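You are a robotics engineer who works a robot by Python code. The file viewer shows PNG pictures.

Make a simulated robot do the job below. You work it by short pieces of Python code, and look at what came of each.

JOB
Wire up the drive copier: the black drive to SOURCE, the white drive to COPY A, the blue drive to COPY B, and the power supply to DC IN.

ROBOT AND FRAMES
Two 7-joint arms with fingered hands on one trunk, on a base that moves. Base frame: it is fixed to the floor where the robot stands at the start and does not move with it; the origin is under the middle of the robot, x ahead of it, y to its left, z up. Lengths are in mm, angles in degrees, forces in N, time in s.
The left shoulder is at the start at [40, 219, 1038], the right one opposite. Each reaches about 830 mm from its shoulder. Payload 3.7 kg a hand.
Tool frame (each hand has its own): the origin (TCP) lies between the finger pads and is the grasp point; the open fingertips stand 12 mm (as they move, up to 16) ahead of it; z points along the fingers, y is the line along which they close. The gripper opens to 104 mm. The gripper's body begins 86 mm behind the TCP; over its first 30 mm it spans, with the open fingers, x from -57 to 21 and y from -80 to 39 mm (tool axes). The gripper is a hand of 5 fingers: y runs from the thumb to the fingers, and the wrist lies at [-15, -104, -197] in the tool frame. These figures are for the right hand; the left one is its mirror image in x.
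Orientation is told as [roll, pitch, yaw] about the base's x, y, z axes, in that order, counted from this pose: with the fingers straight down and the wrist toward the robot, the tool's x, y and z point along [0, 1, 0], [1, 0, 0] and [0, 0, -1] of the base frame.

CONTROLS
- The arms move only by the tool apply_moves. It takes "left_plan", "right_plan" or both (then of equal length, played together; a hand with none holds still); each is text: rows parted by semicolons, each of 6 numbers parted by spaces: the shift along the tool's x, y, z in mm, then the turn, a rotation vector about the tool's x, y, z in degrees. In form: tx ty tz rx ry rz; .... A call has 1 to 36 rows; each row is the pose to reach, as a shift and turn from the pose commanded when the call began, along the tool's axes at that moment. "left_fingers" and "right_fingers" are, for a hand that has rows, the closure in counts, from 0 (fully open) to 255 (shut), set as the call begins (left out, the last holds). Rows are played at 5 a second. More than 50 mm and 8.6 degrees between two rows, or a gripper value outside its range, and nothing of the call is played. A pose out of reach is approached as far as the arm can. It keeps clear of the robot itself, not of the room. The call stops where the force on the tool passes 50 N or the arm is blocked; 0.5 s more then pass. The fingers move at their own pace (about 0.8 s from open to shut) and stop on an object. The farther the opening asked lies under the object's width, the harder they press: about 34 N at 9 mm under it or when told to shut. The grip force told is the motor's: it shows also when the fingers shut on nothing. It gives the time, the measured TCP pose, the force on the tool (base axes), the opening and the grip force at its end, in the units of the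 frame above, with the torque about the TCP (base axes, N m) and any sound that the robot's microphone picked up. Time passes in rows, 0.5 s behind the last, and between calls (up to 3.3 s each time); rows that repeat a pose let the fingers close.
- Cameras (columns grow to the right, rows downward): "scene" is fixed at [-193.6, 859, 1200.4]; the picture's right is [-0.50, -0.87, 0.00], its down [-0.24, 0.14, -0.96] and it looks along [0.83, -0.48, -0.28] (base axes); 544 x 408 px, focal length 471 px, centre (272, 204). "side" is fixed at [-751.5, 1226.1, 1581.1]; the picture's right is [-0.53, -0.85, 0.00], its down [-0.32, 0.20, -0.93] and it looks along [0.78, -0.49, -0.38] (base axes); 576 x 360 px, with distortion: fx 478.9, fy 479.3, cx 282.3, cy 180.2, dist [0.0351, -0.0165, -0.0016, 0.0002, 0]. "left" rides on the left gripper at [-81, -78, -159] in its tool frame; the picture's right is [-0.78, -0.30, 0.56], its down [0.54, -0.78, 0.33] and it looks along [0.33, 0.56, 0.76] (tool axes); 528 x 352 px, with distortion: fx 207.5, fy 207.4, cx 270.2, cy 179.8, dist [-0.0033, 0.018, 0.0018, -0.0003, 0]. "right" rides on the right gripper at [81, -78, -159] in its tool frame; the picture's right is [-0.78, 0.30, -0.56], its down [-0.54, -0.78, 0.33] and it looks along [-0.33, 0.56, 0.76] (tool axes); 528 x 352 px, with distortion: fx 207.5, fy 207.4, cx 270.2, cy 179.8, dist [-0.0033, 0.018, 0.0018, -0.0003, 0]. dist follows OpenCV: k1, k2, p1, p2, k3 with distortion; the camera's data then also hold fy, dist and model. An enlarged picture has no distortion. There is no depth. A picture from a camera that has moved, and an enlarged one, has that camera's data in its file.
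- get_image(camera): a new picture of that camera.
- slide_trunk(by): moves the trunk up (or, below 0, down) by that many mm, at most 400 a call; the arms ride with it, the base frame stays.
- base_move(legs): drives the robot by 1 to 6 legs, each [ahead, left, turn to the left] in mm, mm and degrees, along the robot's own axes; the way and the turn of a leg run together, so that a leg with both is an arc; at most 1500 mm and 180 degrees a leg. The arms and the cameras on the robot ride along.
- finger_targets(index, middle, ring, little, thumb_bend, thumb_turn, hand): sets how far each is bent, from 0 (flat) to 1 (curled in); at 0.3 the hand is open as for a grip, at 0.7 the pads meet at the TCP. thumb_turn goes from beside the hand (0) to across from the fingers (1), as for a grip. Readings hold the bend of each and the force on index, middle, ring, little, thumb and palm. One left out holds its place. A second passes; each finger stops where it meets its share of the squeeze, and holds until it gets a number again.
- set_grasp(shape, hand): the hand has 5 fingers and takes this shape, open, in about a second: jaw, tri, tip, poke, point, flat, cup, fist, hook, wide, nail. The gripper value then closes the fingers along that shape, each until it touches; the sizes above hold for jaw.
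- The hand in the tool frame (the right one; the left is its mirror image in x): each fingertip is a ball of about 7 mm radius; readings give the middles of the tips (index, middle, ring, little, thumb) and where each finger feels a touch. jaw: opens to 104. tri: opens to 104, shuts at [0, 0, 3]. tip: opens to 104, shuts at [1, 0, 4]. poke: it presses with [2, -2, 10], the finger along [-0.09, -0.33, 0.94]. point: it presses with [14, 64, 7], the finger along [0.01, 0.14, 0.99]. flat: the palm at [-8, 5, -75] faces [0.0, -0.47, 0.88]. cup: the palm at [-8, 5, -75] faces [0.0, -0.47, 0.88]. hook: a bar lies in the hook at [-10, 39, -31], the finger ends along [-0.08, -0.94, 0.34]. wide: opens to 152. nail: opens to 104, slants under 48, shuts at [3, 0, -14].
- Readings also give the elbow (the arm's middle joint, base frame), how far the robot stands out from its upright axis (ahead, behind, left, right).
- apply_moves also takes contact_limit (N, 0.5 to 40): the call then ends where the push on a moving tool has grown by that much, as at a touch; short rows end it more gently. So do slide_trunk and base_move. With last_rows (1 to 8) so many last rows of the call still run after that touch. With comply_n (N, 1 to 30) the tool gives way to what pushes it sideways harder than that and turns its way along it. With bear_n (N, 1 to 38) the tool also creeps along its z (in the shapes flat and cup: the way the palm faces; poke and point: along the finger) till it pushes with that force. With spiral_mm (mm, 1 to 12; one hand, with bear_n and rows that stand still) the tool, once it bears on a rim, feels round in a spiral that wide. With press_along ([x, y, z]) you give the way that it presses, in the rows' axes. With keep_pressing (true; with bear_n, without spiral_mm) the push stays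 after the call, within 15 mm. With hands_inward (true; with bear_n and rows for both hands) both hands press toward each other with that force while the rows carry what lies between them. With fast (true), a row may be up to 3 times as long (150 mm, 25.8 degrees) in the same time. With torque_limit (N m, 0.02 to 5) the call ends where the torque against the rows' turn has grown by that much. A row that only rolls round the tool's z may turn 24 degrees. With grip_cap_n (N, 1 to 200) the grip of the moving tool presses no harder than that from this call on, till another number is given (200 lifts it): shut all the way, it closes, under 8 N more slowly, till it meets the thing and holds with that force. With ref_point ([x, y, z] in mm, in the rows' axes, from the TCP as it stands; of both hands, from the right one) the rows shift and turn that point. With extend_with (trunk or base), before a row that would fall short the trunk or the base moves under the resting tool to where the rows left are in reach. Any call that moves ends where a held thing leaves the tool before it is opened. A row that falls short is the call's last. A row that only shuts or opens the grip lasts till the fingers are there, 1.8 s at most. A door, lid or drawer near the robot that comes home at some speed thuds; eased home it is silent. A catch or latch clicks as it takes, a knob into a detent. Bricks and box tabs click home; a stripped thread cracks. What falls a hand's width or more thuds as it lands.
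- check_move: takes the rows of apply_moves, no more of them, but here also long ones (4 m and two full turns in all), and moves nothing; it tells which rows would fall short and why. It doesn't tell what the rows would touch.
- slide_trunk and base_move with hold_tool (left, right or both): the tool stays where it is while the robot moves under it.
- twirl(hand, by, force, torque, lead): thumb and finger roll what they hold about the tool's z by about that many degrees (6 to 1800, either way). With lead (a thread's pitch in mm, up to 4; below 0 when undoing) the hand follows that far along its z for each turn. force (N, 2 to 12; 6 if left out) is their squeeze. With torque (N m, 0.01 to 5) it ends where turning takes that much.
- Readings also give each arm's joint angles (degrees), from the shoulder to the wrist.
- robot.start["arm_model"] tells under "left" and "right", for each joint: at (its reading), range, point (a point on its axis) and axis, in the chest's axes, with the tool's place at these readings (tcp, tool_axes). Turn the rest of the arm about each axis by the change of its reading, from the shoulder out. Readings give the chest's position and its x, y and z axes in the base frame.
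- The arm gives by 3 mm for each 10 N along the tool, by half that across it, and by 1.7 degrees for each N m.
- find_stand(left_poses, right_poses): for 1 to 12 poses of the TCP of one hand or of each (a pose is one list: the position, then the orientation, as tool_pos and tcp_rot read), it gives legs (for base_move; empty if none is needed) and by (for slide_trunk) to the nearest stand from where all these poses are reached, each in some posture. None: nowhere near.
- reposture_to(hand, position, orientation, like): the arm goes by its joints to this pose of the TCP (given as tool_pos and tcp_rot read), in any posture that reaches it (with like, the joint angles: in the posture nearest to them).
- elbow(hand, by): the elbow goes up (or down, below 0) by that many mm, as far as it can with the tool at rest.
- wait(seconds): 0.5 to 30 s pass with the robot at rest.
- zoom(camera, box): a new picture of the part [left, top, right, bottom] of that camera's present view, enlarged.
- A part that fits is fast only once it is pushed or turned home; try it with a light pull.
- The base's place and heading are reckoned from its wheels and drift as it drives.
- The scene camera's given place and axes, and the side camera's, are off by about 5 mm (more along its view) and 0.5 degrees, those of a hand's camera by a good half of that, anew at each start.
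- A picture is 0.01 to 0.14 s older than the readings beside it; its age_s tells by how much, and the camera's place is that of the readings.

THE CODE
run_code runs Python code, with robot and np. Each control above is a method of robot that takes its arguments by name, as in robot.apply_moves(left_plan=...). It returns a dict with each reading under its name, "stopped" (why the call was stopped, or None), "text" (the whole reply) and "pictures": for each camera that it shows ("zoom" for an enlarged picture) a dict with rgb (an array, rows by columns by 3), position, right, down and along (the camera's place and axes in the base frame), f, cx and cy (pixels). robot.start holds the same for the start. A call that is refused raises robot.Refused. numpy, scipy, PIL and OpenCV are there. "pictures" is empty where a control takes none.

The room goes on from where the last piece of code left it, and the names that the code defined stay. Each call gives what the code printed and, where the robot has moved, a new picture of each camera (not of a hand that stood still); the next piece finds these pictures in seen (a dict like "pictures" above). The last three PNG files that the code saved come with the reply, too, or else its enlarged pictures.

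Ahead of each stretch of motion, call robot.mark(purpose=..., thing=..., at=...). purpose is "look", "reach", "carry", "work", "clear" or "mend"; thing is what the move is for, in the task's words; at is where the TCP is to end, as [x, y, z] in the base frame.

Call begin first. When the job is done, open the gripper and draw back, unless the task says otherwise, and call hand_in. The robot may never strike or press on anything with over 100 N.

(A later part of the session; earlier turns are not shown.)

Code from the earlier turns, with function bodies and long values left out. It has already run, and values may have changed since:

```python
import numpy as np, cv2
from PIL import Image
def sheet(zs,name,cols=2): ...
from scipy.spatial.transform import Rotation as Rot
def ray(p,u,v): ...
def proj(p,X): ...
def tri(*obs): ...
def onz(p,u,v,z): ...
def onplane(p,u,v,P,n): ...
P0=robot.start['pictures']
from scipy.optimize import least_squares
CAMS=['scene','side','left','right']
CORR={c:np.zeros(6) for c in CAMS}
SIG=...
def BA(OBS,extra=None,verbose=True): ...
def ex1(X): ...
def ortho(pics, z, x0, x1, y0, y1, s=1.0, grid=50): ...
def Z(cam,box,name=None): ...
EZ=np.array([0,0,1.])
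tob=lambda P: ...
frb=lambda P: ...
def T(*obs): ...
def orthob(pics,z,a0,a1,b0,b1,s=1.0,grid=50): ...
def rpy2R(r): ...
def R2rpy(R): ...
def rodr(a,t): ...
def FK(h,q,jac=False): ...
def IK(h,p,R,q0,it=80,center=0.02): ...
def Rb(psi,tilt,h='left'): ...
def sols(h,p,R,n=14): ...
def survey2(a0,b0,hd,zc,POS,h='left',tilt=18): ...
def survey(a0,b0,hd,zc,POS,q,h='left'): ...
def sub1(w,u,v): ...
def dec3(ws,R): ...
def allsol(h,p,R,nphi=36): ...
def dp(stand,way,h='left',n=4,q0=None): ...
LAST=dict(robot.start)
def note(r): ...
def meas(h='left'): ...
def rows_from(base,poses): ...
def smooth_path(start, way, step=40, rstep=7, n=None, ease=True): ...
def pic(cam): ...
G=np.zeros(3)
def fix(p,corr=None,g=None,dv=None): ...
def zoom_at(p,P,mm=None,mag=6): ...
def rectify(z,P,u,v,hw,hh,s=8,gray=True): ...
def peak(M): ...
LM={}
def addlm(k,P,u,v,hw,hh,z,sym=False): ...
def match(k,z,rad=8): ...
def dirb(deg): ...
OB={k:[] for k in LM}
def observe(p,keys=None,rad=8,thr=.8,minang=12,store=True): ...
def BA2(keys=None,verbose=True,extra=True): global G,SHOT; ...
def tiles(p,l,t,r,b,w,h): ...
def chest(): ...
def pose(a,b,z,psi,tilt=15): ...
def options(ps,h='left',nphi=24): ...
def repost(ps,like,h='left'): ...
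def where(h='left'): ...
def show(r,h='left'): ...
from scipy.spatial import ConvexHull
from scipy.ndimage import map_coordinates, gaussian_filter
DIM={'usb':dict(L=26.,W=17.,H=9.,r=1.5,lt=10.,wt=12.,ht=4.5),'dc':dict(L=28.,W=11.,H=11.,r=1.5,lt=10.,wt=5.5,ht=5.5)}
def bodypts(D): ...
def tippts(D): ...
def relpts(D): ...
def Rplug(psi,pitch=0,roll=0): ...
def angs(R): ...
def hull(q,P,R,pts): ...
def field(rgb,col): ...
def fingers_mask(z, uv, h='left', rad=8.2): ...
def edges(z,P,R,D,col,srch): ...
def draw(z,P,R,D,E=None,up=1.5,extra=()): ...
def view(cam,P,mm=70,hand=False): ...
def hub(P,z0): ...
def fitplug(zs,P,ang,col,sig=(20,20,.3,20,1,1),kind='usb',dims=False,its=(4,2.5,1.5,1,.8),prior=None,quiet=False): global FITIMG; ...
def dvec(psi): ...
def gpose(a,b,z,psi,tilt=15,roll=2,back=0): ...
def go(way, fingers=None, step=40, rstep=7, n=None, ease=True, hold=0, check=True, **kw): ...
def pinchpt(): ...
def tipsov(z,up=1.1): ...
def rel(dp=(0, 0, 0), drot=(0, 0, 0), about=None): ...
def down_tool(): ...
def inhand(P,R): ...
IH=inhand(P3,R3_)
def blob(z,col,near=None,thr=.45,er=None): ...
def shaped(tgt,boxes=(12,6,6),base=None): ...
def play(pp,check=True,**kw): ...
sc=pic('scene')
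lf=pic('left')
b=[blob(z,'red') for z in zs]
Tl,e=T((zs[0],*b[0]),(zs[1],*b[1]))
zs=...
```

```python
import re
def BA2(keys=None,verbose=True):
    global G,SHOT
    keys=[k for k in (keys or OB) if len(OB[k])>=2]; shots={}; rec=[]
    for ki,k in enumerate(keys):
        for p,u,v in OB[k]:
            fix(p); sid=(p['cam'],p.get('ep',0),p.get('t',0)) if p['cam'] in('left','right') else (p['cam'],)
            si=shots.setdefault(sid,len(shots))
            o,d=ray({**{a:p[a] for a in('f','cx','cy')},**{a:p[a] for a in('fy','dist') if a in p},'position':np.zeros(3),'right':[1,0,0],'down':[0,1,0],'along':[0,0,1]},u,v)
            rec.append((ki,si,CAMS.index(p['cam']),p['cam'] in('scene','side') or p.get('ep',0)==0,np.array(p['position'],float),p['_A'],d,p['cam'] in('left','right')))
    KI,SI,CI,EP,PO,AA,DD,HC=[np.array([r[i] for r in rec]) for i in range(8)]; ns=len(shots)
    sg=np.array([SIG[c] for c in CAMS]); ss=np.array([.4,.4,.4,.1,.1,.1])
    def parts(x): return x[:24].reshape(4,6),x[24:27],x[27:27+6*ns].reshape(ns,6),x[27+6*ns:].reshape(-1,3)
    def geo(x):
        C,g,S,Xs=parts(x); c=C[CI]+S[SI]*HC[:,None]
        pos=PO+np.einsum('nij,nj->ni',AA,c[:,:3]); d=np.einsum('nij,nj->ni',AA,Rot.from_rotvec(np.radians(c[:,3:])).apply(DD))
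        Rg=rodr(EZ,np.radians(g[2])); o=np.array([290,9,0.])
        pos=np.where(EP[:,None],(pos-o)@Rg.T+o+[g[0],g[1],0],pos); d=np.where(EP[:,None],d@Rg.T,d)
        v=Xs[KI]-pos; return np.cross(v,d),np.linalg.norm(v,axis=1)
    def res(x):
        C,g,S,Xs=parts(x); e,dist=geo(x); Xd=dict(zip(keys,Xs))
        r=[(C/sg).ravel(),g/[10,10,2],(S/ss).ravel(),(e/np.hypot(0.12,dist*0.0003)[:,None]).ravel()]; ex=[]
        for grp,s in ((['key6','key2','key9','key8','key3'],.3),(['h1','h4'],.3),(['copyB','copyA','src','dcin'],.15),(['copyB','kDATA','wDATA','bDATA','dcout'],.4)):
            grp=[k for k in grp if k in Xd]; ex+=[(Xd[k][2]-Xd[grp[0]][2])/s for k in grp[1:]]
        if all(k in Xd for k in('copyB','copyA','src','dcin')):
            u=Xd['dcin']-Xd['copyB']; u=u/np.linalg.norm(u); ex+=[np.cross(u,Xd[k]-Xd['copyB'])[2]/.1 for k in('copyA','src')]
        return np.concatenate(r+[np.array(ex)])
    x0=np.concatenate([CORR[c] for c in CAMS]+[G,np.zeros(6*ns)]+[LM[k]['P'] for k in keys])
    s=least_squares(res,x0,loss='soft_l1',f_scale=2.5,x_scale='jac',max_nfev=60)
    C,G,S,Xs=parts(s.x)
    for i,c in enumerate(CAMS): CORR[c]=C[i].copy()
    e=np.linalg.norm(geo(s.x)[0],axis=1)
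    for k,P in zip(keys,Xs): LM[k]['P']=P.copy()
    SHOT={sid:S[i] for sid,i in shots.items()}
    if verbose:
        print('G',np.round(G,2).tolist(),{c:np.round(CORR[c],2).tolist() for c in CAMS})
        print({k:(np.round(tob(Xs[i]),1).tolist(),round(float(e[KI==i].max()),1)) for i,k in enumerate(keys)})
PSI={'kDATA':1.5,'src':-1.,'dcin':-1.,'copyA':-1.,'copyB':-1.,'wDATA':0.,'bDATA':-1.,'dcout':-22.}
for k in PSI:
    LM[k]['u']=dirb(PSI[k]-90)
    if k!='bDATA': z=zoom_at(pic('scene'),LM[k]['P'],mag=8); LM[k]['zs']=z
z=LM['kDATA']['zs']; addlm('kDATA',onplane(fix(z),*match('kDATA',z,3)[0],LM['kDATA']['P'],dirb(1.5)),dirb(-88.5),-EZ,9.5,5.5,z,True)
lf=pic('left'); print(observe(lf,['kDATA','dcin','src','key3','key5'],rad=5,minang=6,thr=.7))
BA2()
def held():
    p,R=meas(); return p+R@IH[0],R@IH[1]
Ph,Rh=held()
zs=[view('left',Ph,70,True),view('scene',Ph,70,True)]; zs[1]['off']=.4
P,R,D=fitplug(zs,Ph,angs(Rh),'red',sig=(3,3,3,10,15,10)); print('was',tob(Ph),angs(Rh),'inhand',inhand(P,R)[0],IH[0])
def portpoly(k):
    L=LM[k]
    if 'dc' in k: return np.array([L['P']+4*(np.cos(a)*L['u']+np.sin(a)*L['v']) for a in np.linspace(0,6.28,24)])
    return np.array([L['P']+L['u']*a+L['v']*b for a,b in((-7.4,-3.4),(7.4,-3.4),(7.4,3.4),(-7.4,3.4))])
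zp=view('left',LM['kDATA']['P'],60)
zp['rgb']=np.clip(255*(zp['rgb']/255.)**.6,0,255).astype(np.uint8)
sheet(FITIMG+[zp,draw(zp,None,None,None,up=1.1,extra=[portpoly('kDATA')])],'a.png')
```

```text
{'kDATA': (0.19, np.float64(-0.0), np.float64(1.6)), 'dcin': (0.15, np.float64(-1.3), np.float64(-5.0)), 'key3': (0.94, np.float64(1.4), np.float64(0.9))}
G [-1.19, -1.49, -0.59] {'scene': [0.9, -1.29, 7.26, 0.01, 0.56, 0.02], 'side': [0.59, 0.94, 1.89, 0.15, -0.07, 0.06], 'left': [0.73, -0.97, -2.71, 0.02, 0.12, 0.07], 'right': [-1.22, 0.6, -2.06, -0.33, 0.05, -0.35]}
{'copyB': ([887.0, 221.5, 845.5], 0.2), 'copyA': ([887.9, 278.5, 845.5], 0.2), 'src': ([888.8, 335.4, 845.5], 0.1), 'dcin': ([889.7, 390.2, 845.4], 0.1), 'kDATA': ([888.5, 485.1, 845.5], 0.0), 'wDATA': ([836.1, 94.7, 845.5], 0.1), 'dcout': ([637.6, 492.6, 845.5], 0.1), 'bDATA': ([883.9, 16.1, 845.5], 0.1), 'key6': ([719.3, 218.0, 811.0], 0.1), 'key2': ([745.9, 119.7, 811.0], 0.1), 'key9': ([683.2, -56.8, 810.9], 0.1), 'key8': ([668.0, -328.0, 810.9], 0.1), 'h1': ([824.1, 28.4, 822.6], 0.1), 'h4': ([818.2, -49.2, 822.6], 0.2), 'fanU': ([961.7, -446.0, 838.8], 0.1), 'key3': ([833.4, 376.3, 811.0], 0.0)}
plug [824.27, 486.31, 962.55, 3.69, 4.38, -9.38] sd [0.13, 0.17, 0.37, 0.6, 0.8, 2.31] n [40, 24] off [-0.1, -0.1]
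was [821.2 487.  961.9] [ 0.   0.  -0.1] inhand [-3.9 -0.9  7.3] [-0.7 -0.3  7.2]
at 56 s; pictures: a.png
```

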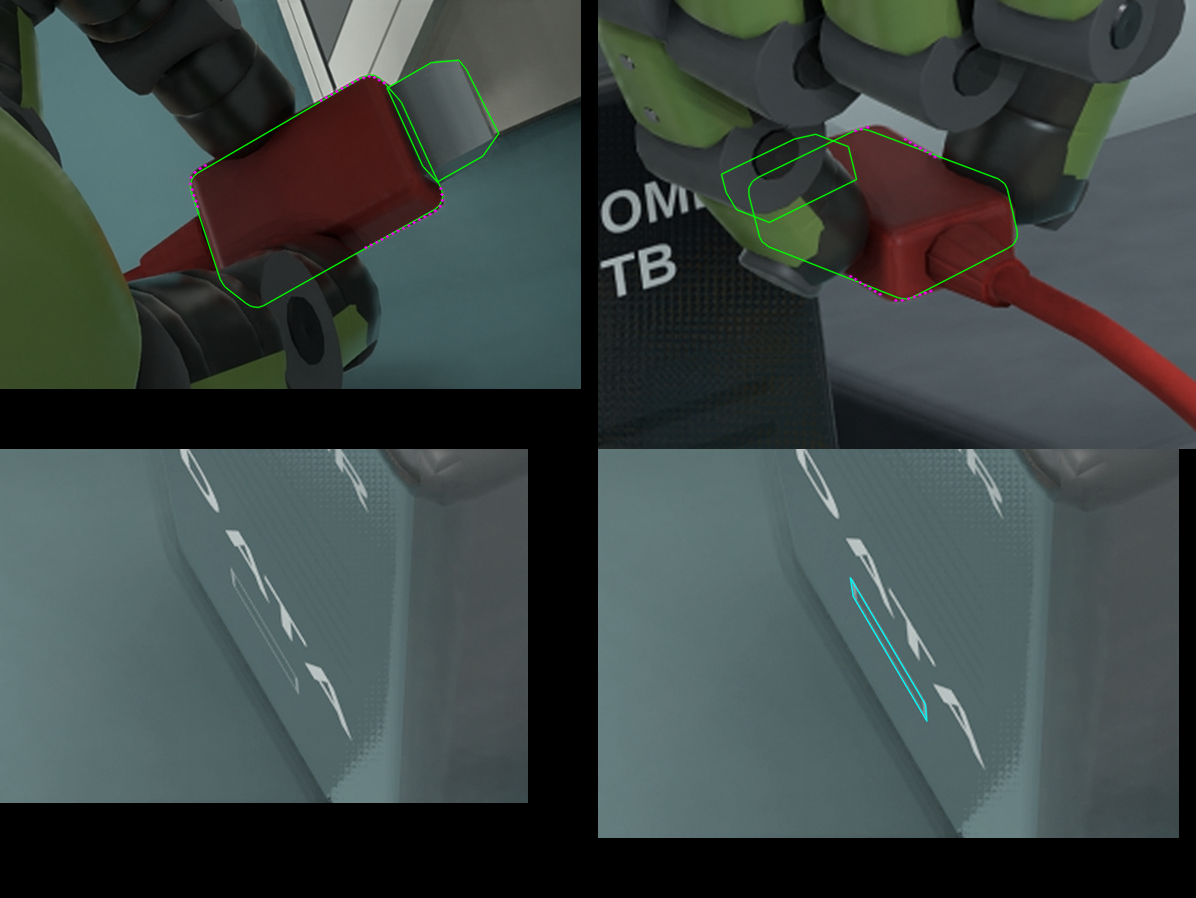

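```python
def tippts(D):
    x0=D['L']/2
    if D['wt']==D['ht']:
        an=np.linspace(0,2*np.pi,24,endpoint=False); return np.array([[x,rr*np.cos(a),rr*np.sin(a)] for x,rr in((x0,D['wt']/2),(x0+D['lt']-2,D['wt']/2),(x0+D['lt'],D['wt']/2-1.2)) for a in an])
    return np.array([[x,sy*(D['wt']/2-t),sz*(D['ht']/2-t)] for x,t in((x0,0),(x0+D['lt']-3.3,0),(x0+D['lt'],1.0)) for sy in(1,-1) for sz in(1,-1)])
DIM['usb'].update(lt=8.9,wt=12.2,ht=4.5)
def edges(z,P,R,D,col,srch):
    q=fix(z); W=P+bodypts(D)@R.T; uv=proj(q,W); vi=ConvexHull(uv).vertices; H=uv[vi]; dep=(W[vi]-q['position'])@q['along']; sc=q['f']/np.linalg.norm(P-q['position'])
    if ('m',col) not in z: z[('m',col)]=field(z['rgb'],col)
    m=z[('m',col)]; cen=H.mean(0); pts=[];ns=[];ds=[]
    seg=np.roll(H,-1,0)-H; ln=np.linalg.norm(seg,axis=1); cs=np.r_[0,np.cumsum(ln)]
    for s in np.linspace(0,cs[-1],140,endpoint=False):
        i=np.searchsorted(cs,s,'right')-1; u=(s-cs[i])/ln[i]; pts.append(H[i]+seg[i]*u); ds.append(dep[i]*(1-u)+dep[(i+1)%len(H)]*u)
        n=np.array([seg[i][1],-seg[i][0]])/ln[i]; ns.append(n if n@(pts[-1]-cen)>0 else -n)
    pts=np.array(pts);ns=np.array(ns);ds=np.array(ds); ok=np.ones(len(pts),bool)
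    for ex,front in((relpts(D),True),(tippts(D),((P-q['position'])@R[:,0])<0)):
        if not front: continue
        E=hull(q,P,R,ex).astype(np.float32); ok&=np.array([cv2.pointPolygonTest(E,(float(a),float(b)),True)<-0.7*sc for a,b in pts])
    if 'hand' in z:
        p,Rh=z['hand']
        for t,sg,r0 in((z['tips'][0],1,7.8),(z['tips'][4],-1,8.6)):
            for s in np.linspace(0,40,21):
                C=p+Rh@(np.array(t)+s*np.array([0,sg*.42,-.9])); c=proj(q,C)[0]; dc=(C-q['position'])@q['along']
                ok&=~((np.linalg.norm(pts-c,axis=1)<(r0+s*.06)*q['f']/dc)&(dc<ds+5))
    t=np.arange(-srch*sc,srch*sc+.01,.5); out=[]
    for p_,n in zip(pts[ok],ns[ok]):
        S=p_+t[:,None]*n
        if S.min()<1 or S[:,0].max()>m.shape[1]-2 or S[:,1].max()>m.shape[0]-2: continue
        g=-np.gradient(map_coordinates(m,[S[:,1],S[:,0]],order=1))*2; i=g.argmax()
        if g[i]<z.get('gmin',0.04) or i in(0,len(t)-1): continue
        w=np.clip(g[max(0,i-4):i+5]-g[i]*.4,0,None); out.append(np.r_[p_+n*(w@t[max(0,i-4):i+5]/w.sum()),n])
    return np.array(out).reshape(-1,4),sc
def draw(z,P,R,D,E=None,up=1.5,extra=(),gam=.7):
    q=fix(z); im=cv2.resize(z['rgb'],None,fx=up,fy=up,interpolation=cv2.INTER_CUBIC); im=np.clip(255*(im/255.)**gam,0,255).astype(np.uint8)
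    T=lambda uv:np.round(((uv+.5)*up-.5)*16).astype(np.int32)
    if P is not None:
        cv2.polylines(im,[T(hull(q,P,R,bodypts(D)))],True,(0,255,0),1,cv2.LINE_AA,4)
        cv2.polylines(im,[T(hull(q,P,R,tippts(D)))],True,(0,255,0),1,cv2.LINE_AA,4)
        h=np.array([D['L'],D['W'],D['H']])/2-D['r']*.3
        cv2.polylines(im,[T(proj(q,P+(np.array([[1,1,1],[1,-1,1],[-1,-1,1],[-1,1,1]])*h)@R.T))],True,(255,255,0),1,cv2.LINE_AA,4)
    if E is not None:
        for e in E[0]: cv2.circle(im,tuple(int(v) for v in T(e[:2])),14,(255,0,255),-1,cv2.LINE_AA,4)
    for W in extra: cv2.polylines(im,[T(proj(q,W))],True,(0,255,255),1,cv2.LINE_AA,4)
    return {'rgb':im}
zs=[view('left',P,55,True),view('scene',P,55,True),view('side',P,60,True)]; zs[1]['off']=.4; zs[2]['sg']=1.; zs[2]['gmin']=.015; zs[1]['gmin']=.025
P,R,D=fitplug(zs,P,angs(R),'red',sig=(3,3,3,10,15,10),its=(1.5,1,.8,.8)); print('inhand',inhand(P,R)[0])
sheet(FITIMG,'a.png')
```

```text
plug [824.24, 486.53, 961.93, 3.11, 5.58, -2.17] sd [0.13, 0.16, 0.35, 0.33, 0.62, 1.48] n [48, 42, 44] off [0.0, -0.2, 0.2, -0.2]
inhand [-3.7 -0.7  7.9]
at 56 s; pictures: a.png
```

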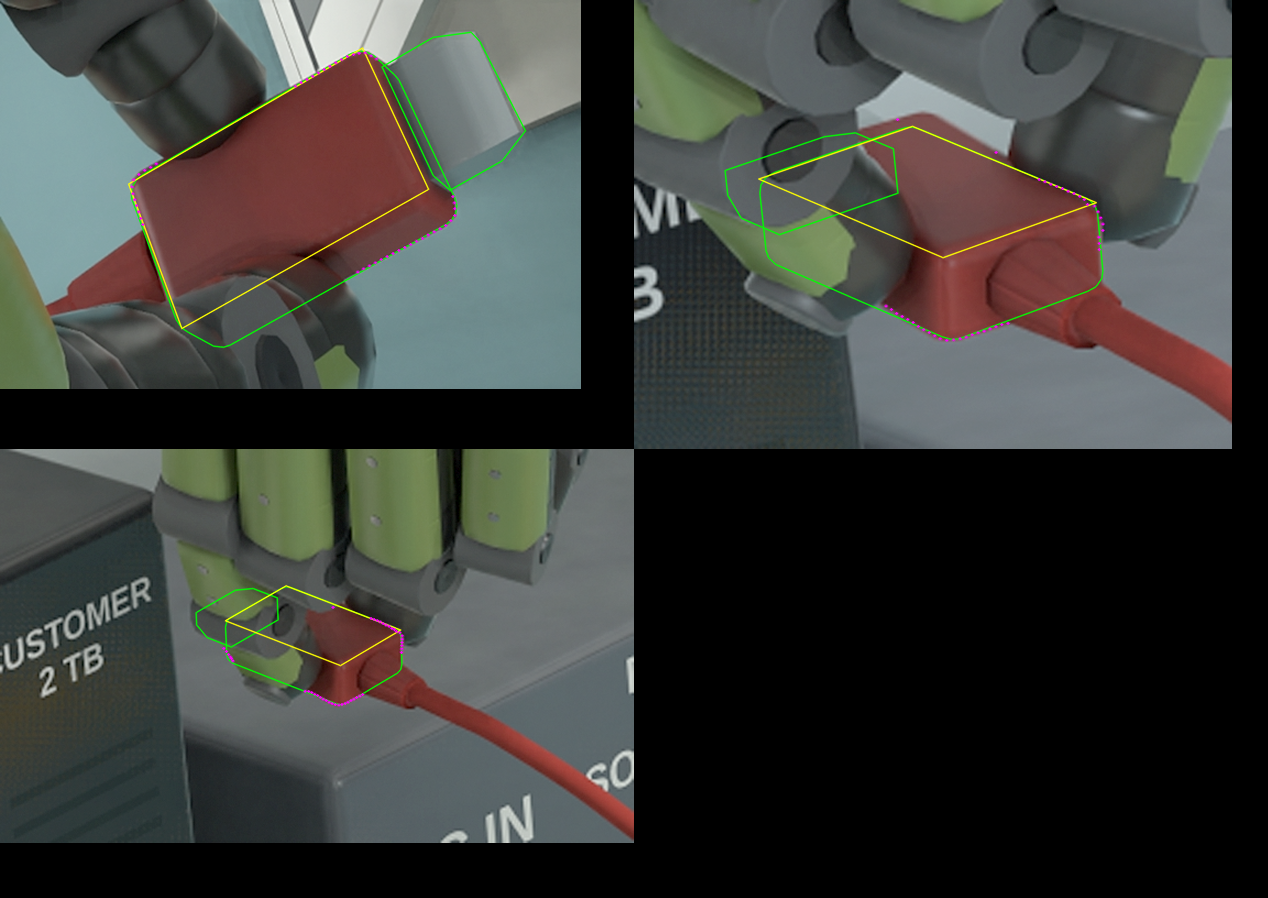

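```python
def field(rgb,col):
    a=rgb.astype(np.float32); r,g,b=a[...,0],a[...,1],a[...,2]; s=r+g+b+12
    if col=='red': m=np.clip((r-(g+b)/2)/s*3,-.15,.45)*2
    elif col=='yellow': m=np.clip(((r+g)/2-b)/s*3,-.1,.6)*1.6
    elif col=='white': m=r/128
    elif col=='black': m=1-g/90
    return gaussian_filter(m,1.0)
for z in zs: z.pop(('m','red'),None)
P,R,D=fitplug(zs,P,[3,8,-3],'red',sig=(3,3,3,10,15,10),its=(2.5,2.5,2,2,1.5)); print('inhand',inhand(P,R)[0])
sheet(FITIMG,'a.png')
```

```text
plug [824.34, 486.21, 962.72, 1.33, 9.91, -2.1] sd [0.12, 0.16, 0.34, 0.32, 0.41, 1.05] n [47, 62, 38] off [0.2, 0.1, 0.5, 0.2]
inhand [-4.  -1.   7.1]
at 56 s; pictures: a.png
```

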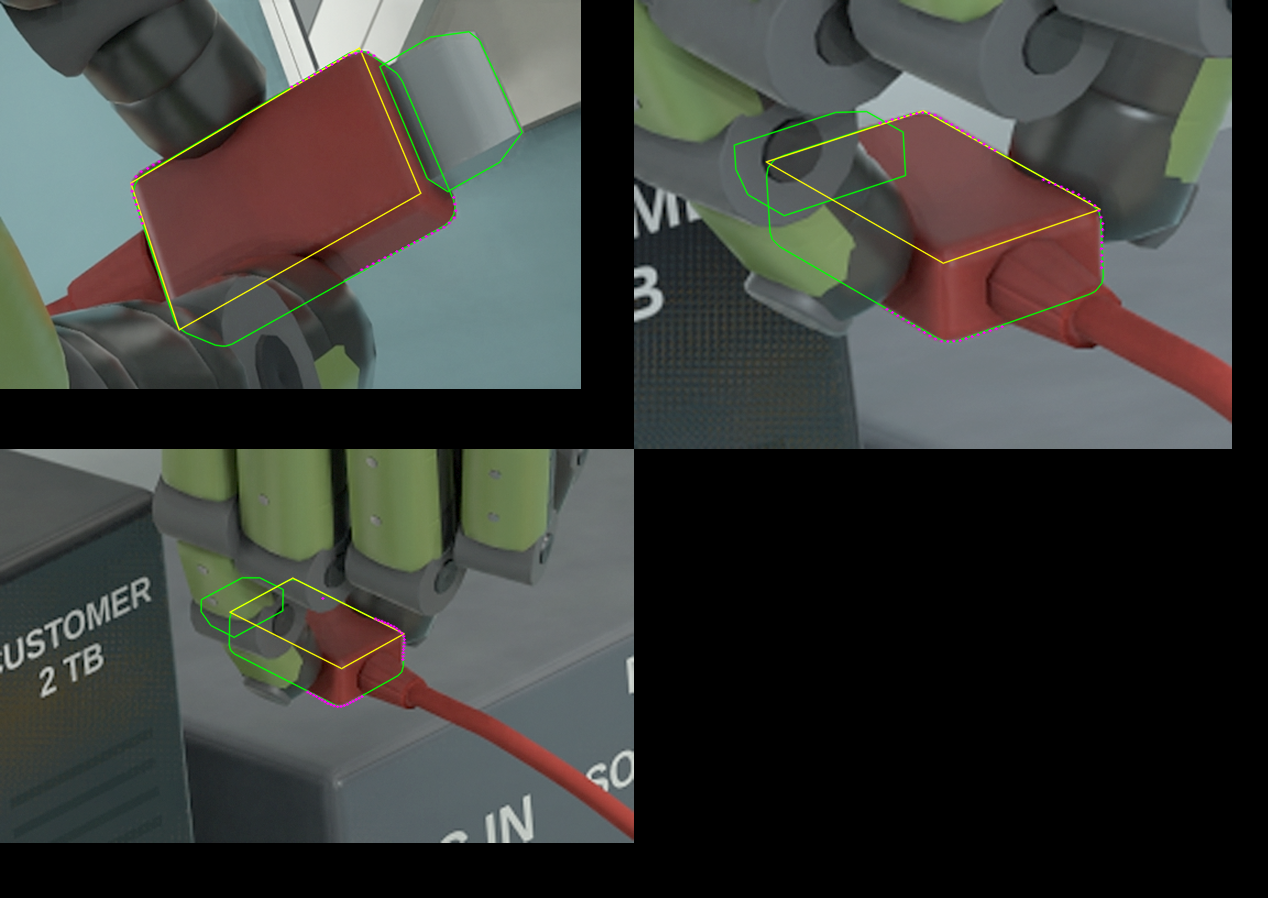

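```python
IH=inhand(P,R); KIND='usb'
def tiplen(): return DIM[KIND]['L']/2+DIM[KIND]['lt']
def standoff(k,gap,pitch=0,dz=0,db=0,yaw=0,roll=0):
    Rp=Rplug(PSI[k]+yaw,pitch,roll); tip=LM[k]['P']-gap*dirb(PSI[k])+dz*EZ+db*dirb(PSI[k]+90)
    Rt=Rp@IH[1].T; return tip-Rp[:,0]*tiplen()-Rt@IH[0],Rt
def tiperr(k,P,R):
    t=P+R[:,0]*tiplen()-LM[k]['P']; a=angs(R)
    return np.round([t@dirb(PSI[k]),t@dirb(PSI[k]+90),t[2],a[0]-PSI[k],a[1],a[2]],2).tolist()
def measure(col,k=None,cams=('left','scene','side'),sig=(3,3,3,8,10,6),its=(2.5,2.5,2,2,1.5),update=True):
    global IH,ZM
    Ph,Rh=held(); zs=[]
    for c in cams:
        z=view(c,Ph+(Rh[:,0]*4 if c=='left' else 0),60,True)
        if z is None: continue
        if c=='scene': z['off']=.4; z['gmin']=.03
        if c=='side': z['sg']=1.; z['gmin']=.02
        zs.append(z)
    ZM=zs
    P,R,D=fitplug(zs,Ph,angs(Rh),col,sig=sig,its=its,kind=KIND)
    ih=inhand(P,R); print('inhand',ih[0],'was',IH[0],'turned',angs(R)-angs(Rh))
    if update: IH=ih
    ims=list(FITIMG)
    if k:
        print('tip vs port (ahead,left,up,yaw,pitch,roll)',tiperr(k,P,R))
        zp=view('left',LM[k]['P'],50); ims.append(draw(zp,None,None,None,up=1.1,extra=[portpoly(k)],gam=.6))
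    sheet(ims,'a.png'); return P,R
t1=standoff('kDATA',14,3,dz=45); t2=standoff('kDATA',7,3)
r=go([t1,t2],step=14)
P,R=measure('red','kDATA')
```

```text
t 58.0 stopped None | a b z psi tilt roll [853.8 482.7 850.9   0.4   7.9   1.6] F [-0.6  0.3 -0.3] T [0.0, 0.0, 0.01]
  gap 13.0 grip 8.6 [8.8, 0.0, 0.1, 0.0, 8.8, 0.0] tips [-1.3, 10.6, 3.5] [-1.2, -14.7, 2.2] q [71.7, 37.5, -88.7, 29.6, 50.0, -63.7, 98.3] elbow [ 541.8  299.3 1133. ]
  >> ["left joints allow a turn about the tool's z of: [60.0, 0.0]"]
plug [859.25, 482.23, 843.88, 1.71, 2.45, -0.16] sd [0.16, 0.17, 0.32, 0.54, 0.86, 1.54] n [48, 60, 50] off [-0.5, -0.3, -0.7, 0.0]
inhand [-4.4 -0.7  7.7] was [-4.  -1.   7.1] turned [ 0.2 -0.6  0.1]
tip vs port (ahead,left,up,yaw,pitch,roll) [-6.66, -2.06, -0.61, 0.21, 2.45, -0.16]
at 58 s; pictures: scene, left, side, a.png
```

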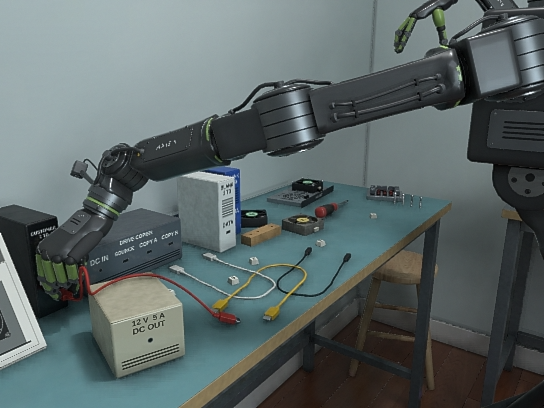

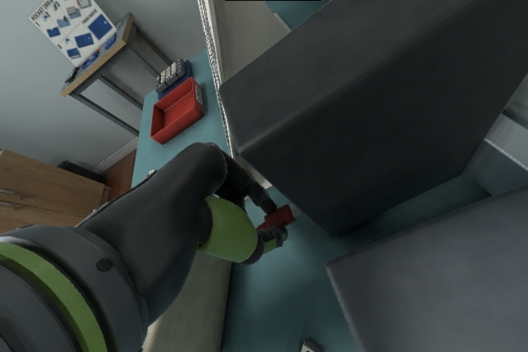

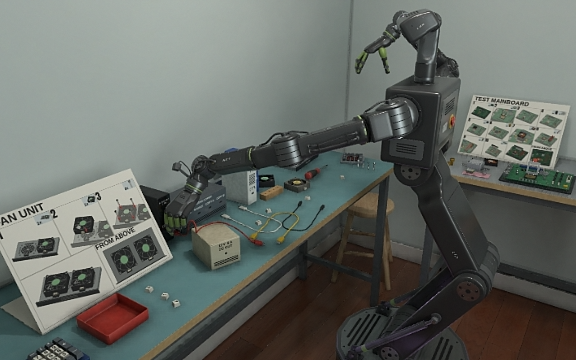

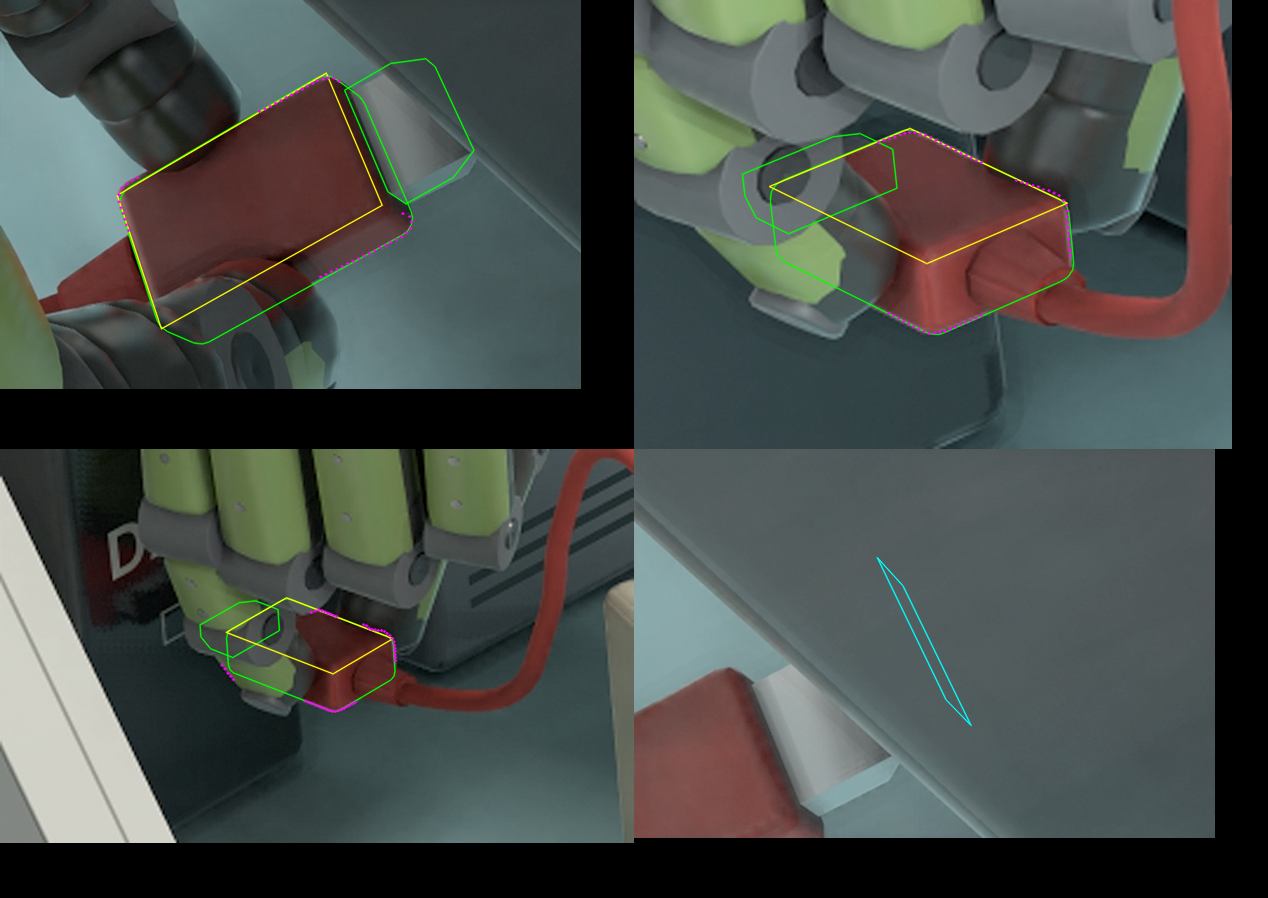

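```python
def pushrows(k,db,dz,total,first=2.5,step=1.5,drot=(0,0,0)):
    f=tob(dirb(PSI[k])); l=tob(dirb(PSI[k]+90)); Ph,Rh=held(); tip=Ph+Rh[:,0]*tiplen()
    ds=list(np.arange(first,total-.3,step))+[total]
    return [rel(f*d+l*db+EZ*dz,drot,about=tip) for d in ds]
pp=pushrows('kDATA',1.8,.45,20)
print(robot.check_move(left_plan=rows_from(meas(),pp))['text']); print(LAST['chest position'])
```

```text
left hand would fall short: row 10, 11, 12, 13 (row 10: the arm is stretched; short by 4.0 mm and 0.0 degrees; the last pose is in reach with the trunk moved by -50.0 mm; with extend_with the robot looks for a place from which the rows are in reach)
left fingertips at the last pose, as now bent (base frame): [[602.0, 807.0, 850.0], [592.0, 786.0, 909.0], [576.0, 777.0, 914.0], [566.0, 770.0, 916.0], [612.0, 784.0, 849.0]]
[290.6, 9.4, 1211.2]
at 58 s; pictures: scene, side
```

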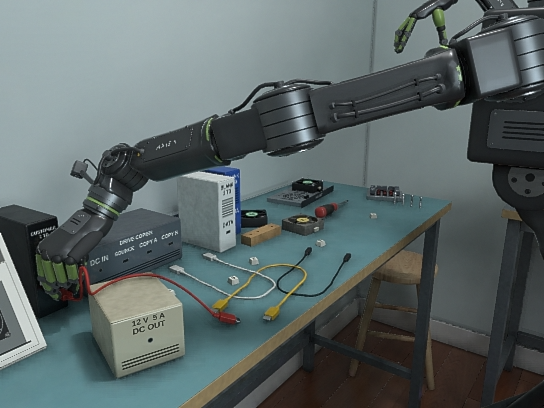

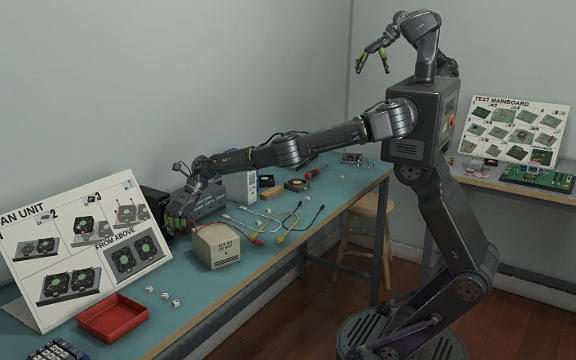

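```python
r=note(robot.slide_trunk(by=-85,hold_tool='left')); show(r); print(r['chest position'])
P,R=measure('red','kDATA')
```

```text
t 59.9 stopped None | a b z psi tilt roll [853.7 483.1 851.3   0.4   7.9   1.6] F [ 0.6 -0.7  0.7] T [0.02, 0.05, 0.02]
  gap 13.0 grip 9.2 [8.9, 0.1, 0.0, 0.1, 8.8, 0.0] tips [-1.3, 10.6, 3.5] [-1.2, -14.7, 2.2] q [80.8, 44.8, -90.2, 43.0, 50.6, -74.0, 97.9] elbow [ 528.   330.9 1090.2]
[290.3, 8.4, 1128.6]
plug [859.0, 482.73, 844.02, 1.79, 2.22, -0.09] sd [0.15, 0.16, 0.32, 0.36, 0.43, 1.09] n [48, 61, 49] off [-0.9, -0.2, -0.7, -0.2]
inhand [-4.3 -0.6  7.9] was [-4.4 -0.7  7.7] turned [ 0.1 -0.2  0.1]
tip vs port (ahead,left,up,yaw,pitch,roll) [-6.9, -1.52, -0.56, 0.29, 2.22, -0.09]
at 60 s; pictures: scene, right, side, a.png
```

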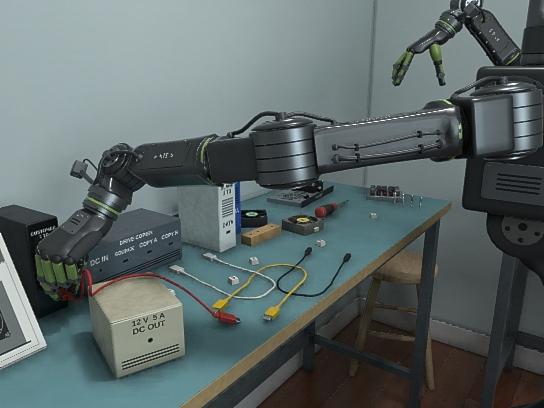

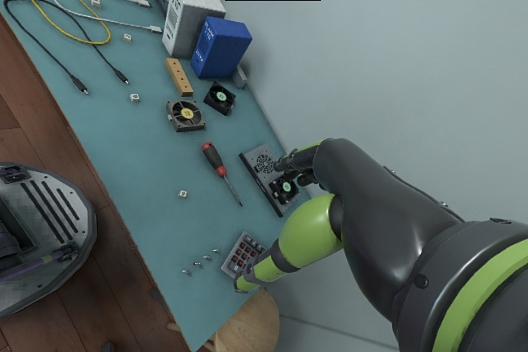

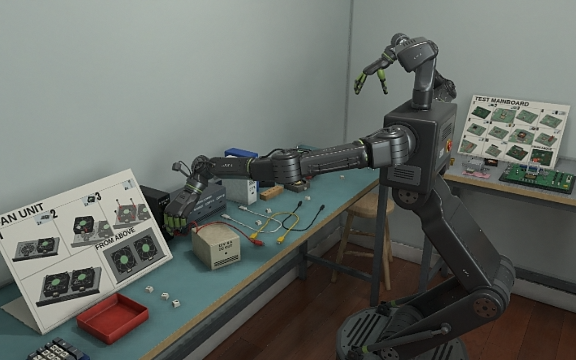

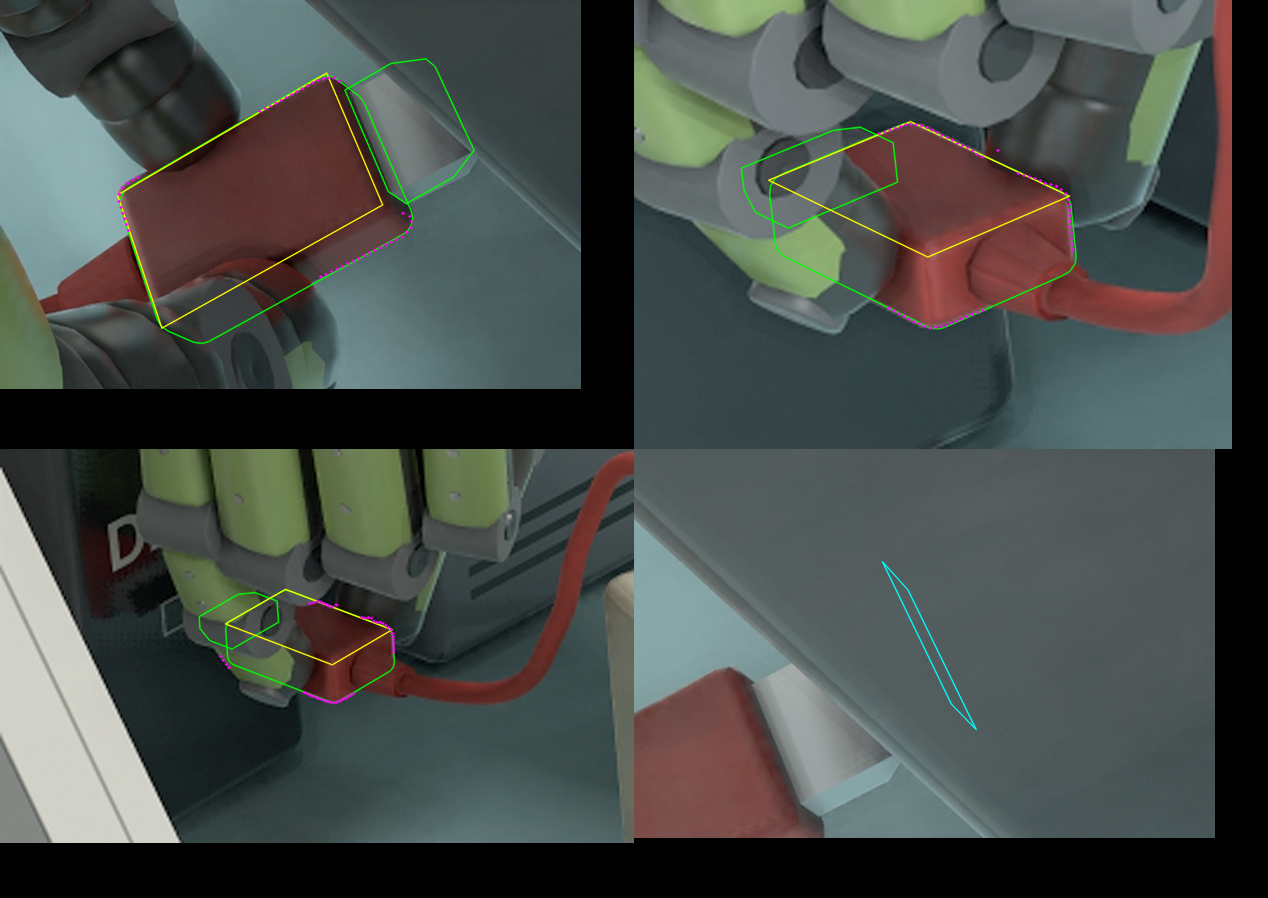

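```python
robot.mark(purpose='work',thing='push the red plug into the black drive DATA port',at=[float(v) for v in frb([869.5,484.5,851.5])])
a0=where()
r=play(pushrows('kDATA',1.15,.35,19),contact_limit=6); print(where()-a0)
P,R=measure('red','kDATA',cams=('scene','left','side'))
```

```text
t 62.5 stopped stopped in row 11 (left hand): the force on the tool changed by as much as was asked; the commanded pose now lies on the row's line, as far along as the tool got | a b z psi tilt roll [864.6 484.8 850.9   0.9   7.5   1.8] F [-2.2  1.9  0.8] T [0.01, -0.0, 0.0]
  gap 10.3 grip 20.0 [19.9, 0.0, 0.0, 0.0, 19.0, 0.1] tips [-2.1, 10.3, 3.4] [0.1, -13.9, 2.4] q [80.8, 40.5, -89.5, 35.0, 50.9, -72.5, 94.6] elbow [ 538.9  312.9 1086.4]
  >> ["left joints allow a turn about the tool's z of: [70.0, -10.0]", "stopped in row 11 (left hand): the force on the tool changed by as much as was asked; the commanded pose now lies on the row's line, as far along as the tool got"]
[10.9  1.7 -0.4  0.5 -0.4  0.2]
plug [868.62, 486.33, 844.72, -3.96, 2.9, -2.47] sd [1.08, 0.67, 0.65, 1.04, 0.9, 1.88] n [69, 24, 54] off [-0.3, -1.4, 0.2, 0.1]
inhand [-3.2  1.3  6.7] was [-4.3 -0.6  7.9] turned [-6.3  1.1 -2.6]
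tip vs port (ahead,left,up,yaw,pitch,roll) [2.7, -0.46, 0.41, -5.46, 2.9, -2.47]
at 63 s; pictures: scene, left, side, a.png
```

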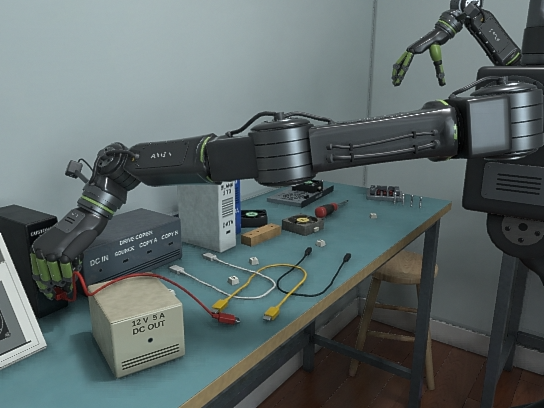

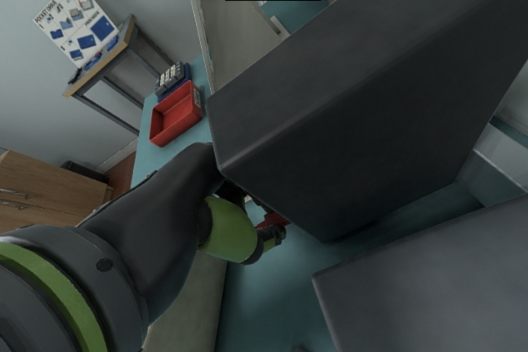

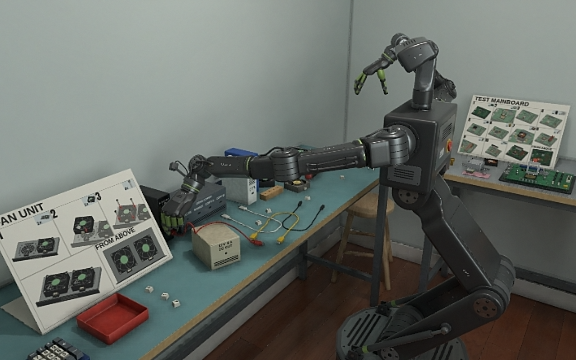

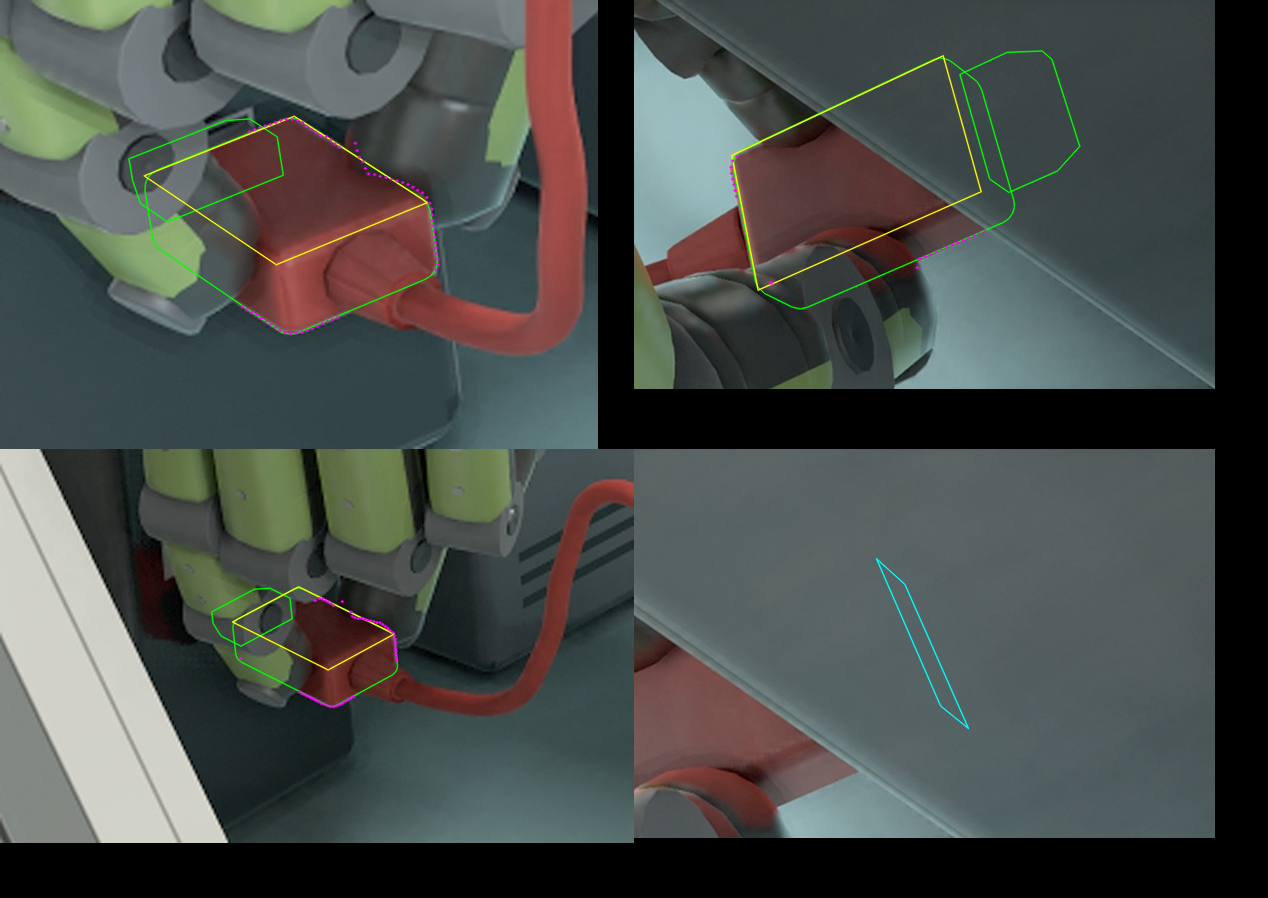

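```python
def axis_tool(k): return [float(v) for v in meas()[1].T@dirb(PSI[k])]
tip=LM['kDATA']['P']+1.5*dirb(1.5)
a0=where()
pp=[rel((0,0,0),(0,0,2.5),about=tip),rel((0,0,0),(0,0,5),about=tip)]; pp+= [pp[-1]]*6
r=play(pp,check=False,bear_n=8,press_along=axis_tool('kDATA')); print(where()-a0)
P,R=measure('red','kDATA',cams=('scene','left','side'))
```

```text
t 64.5 stopped None | a b z psi tilt roll [865.7 482.9 853.2   5.3   7.6   1.9] F [-8.1  0.3  0.7] T [0.01, 0.05, 0.01]
  gap 10.3 grip 19.9 [19.8, 0.1, 0.0, 0.0, 19.5, 0.1] tips [-2.1, 10.3, 3.4] [0.1, -13.9, 2.4] q [80.9, 36.2, -89.0, 27.9, 50.6, -73.8, 95.9] elbow [ 556.4  294.4 1085.7]
  >> ["left joints allow a turn about the tool's z of: [80.0, 0.0]"]
[ 1.1 -1.9  2.3  4.4  0.1  0.1]
plug [869.92, 484.79, 845.69, 3.91, 0.75, -2.67] sd [1.08, 0.68, 0.66, 0.83, 0.63, 1.33] n [65, 16, 58] off [0.6, -1.5, 0.1, 0.3]
inhand [-3.3  1.3  8.1] was [-3.2  1.3  6.7] turned [ 3.5 -2.2 -0.3]
tip vs port (ahead,left,up,yaw,pitch,roll) [4.07, 1.09, 0.52, 2.41, 0.75, -2.67]
at 64 s; pictures: scene, left, side, a.png
```

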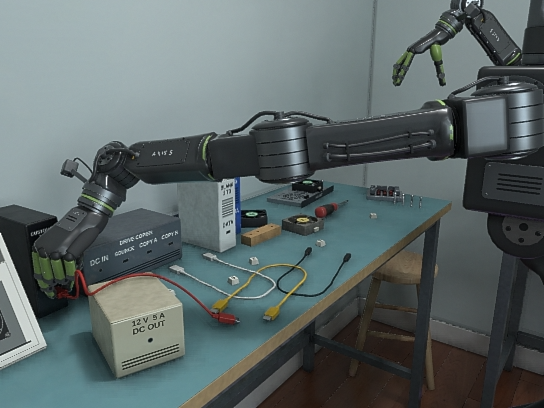

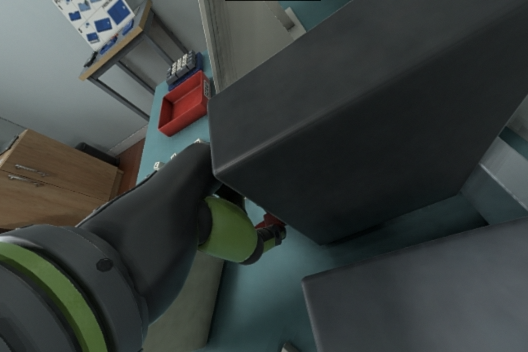

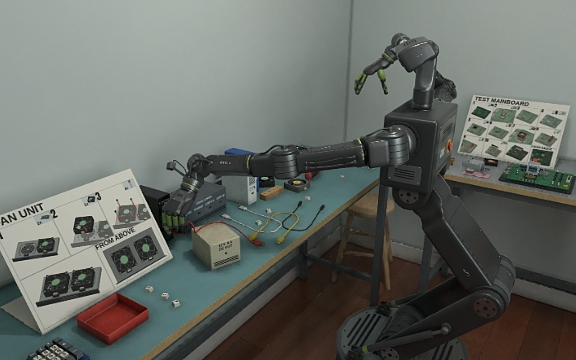

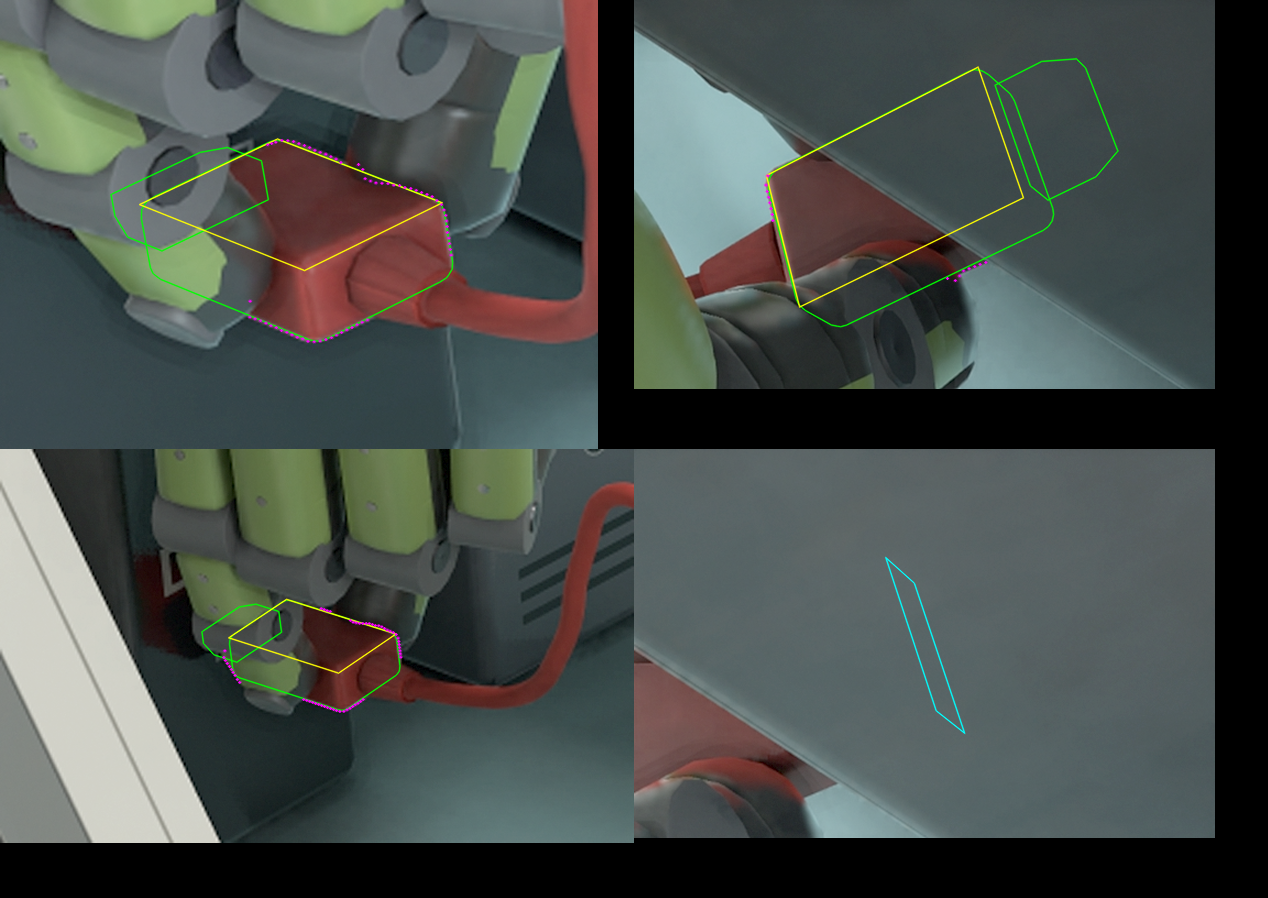

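```python
a=pic('scene')['rgb'][195:325,0:100].astype(float); b=P0['scene']['rgb'][195:325,0:100].astype(float)
Image.fromarray(cv2.resize(np.hstack([a,b,np.abs(a-b)*3]).clip(0,255).astype(np.uint8),None,fx=4,fy=4,interpolation=cv2.INTER_CUBIC)).save('b.png')
print(robot.check_move(left_plan=rows_from(meas(),[rel((9,0,0))]))['text'].split('\n')[0])
```

```text
every row is in reach
at 64 s; pictures: scene, side, b.png
```

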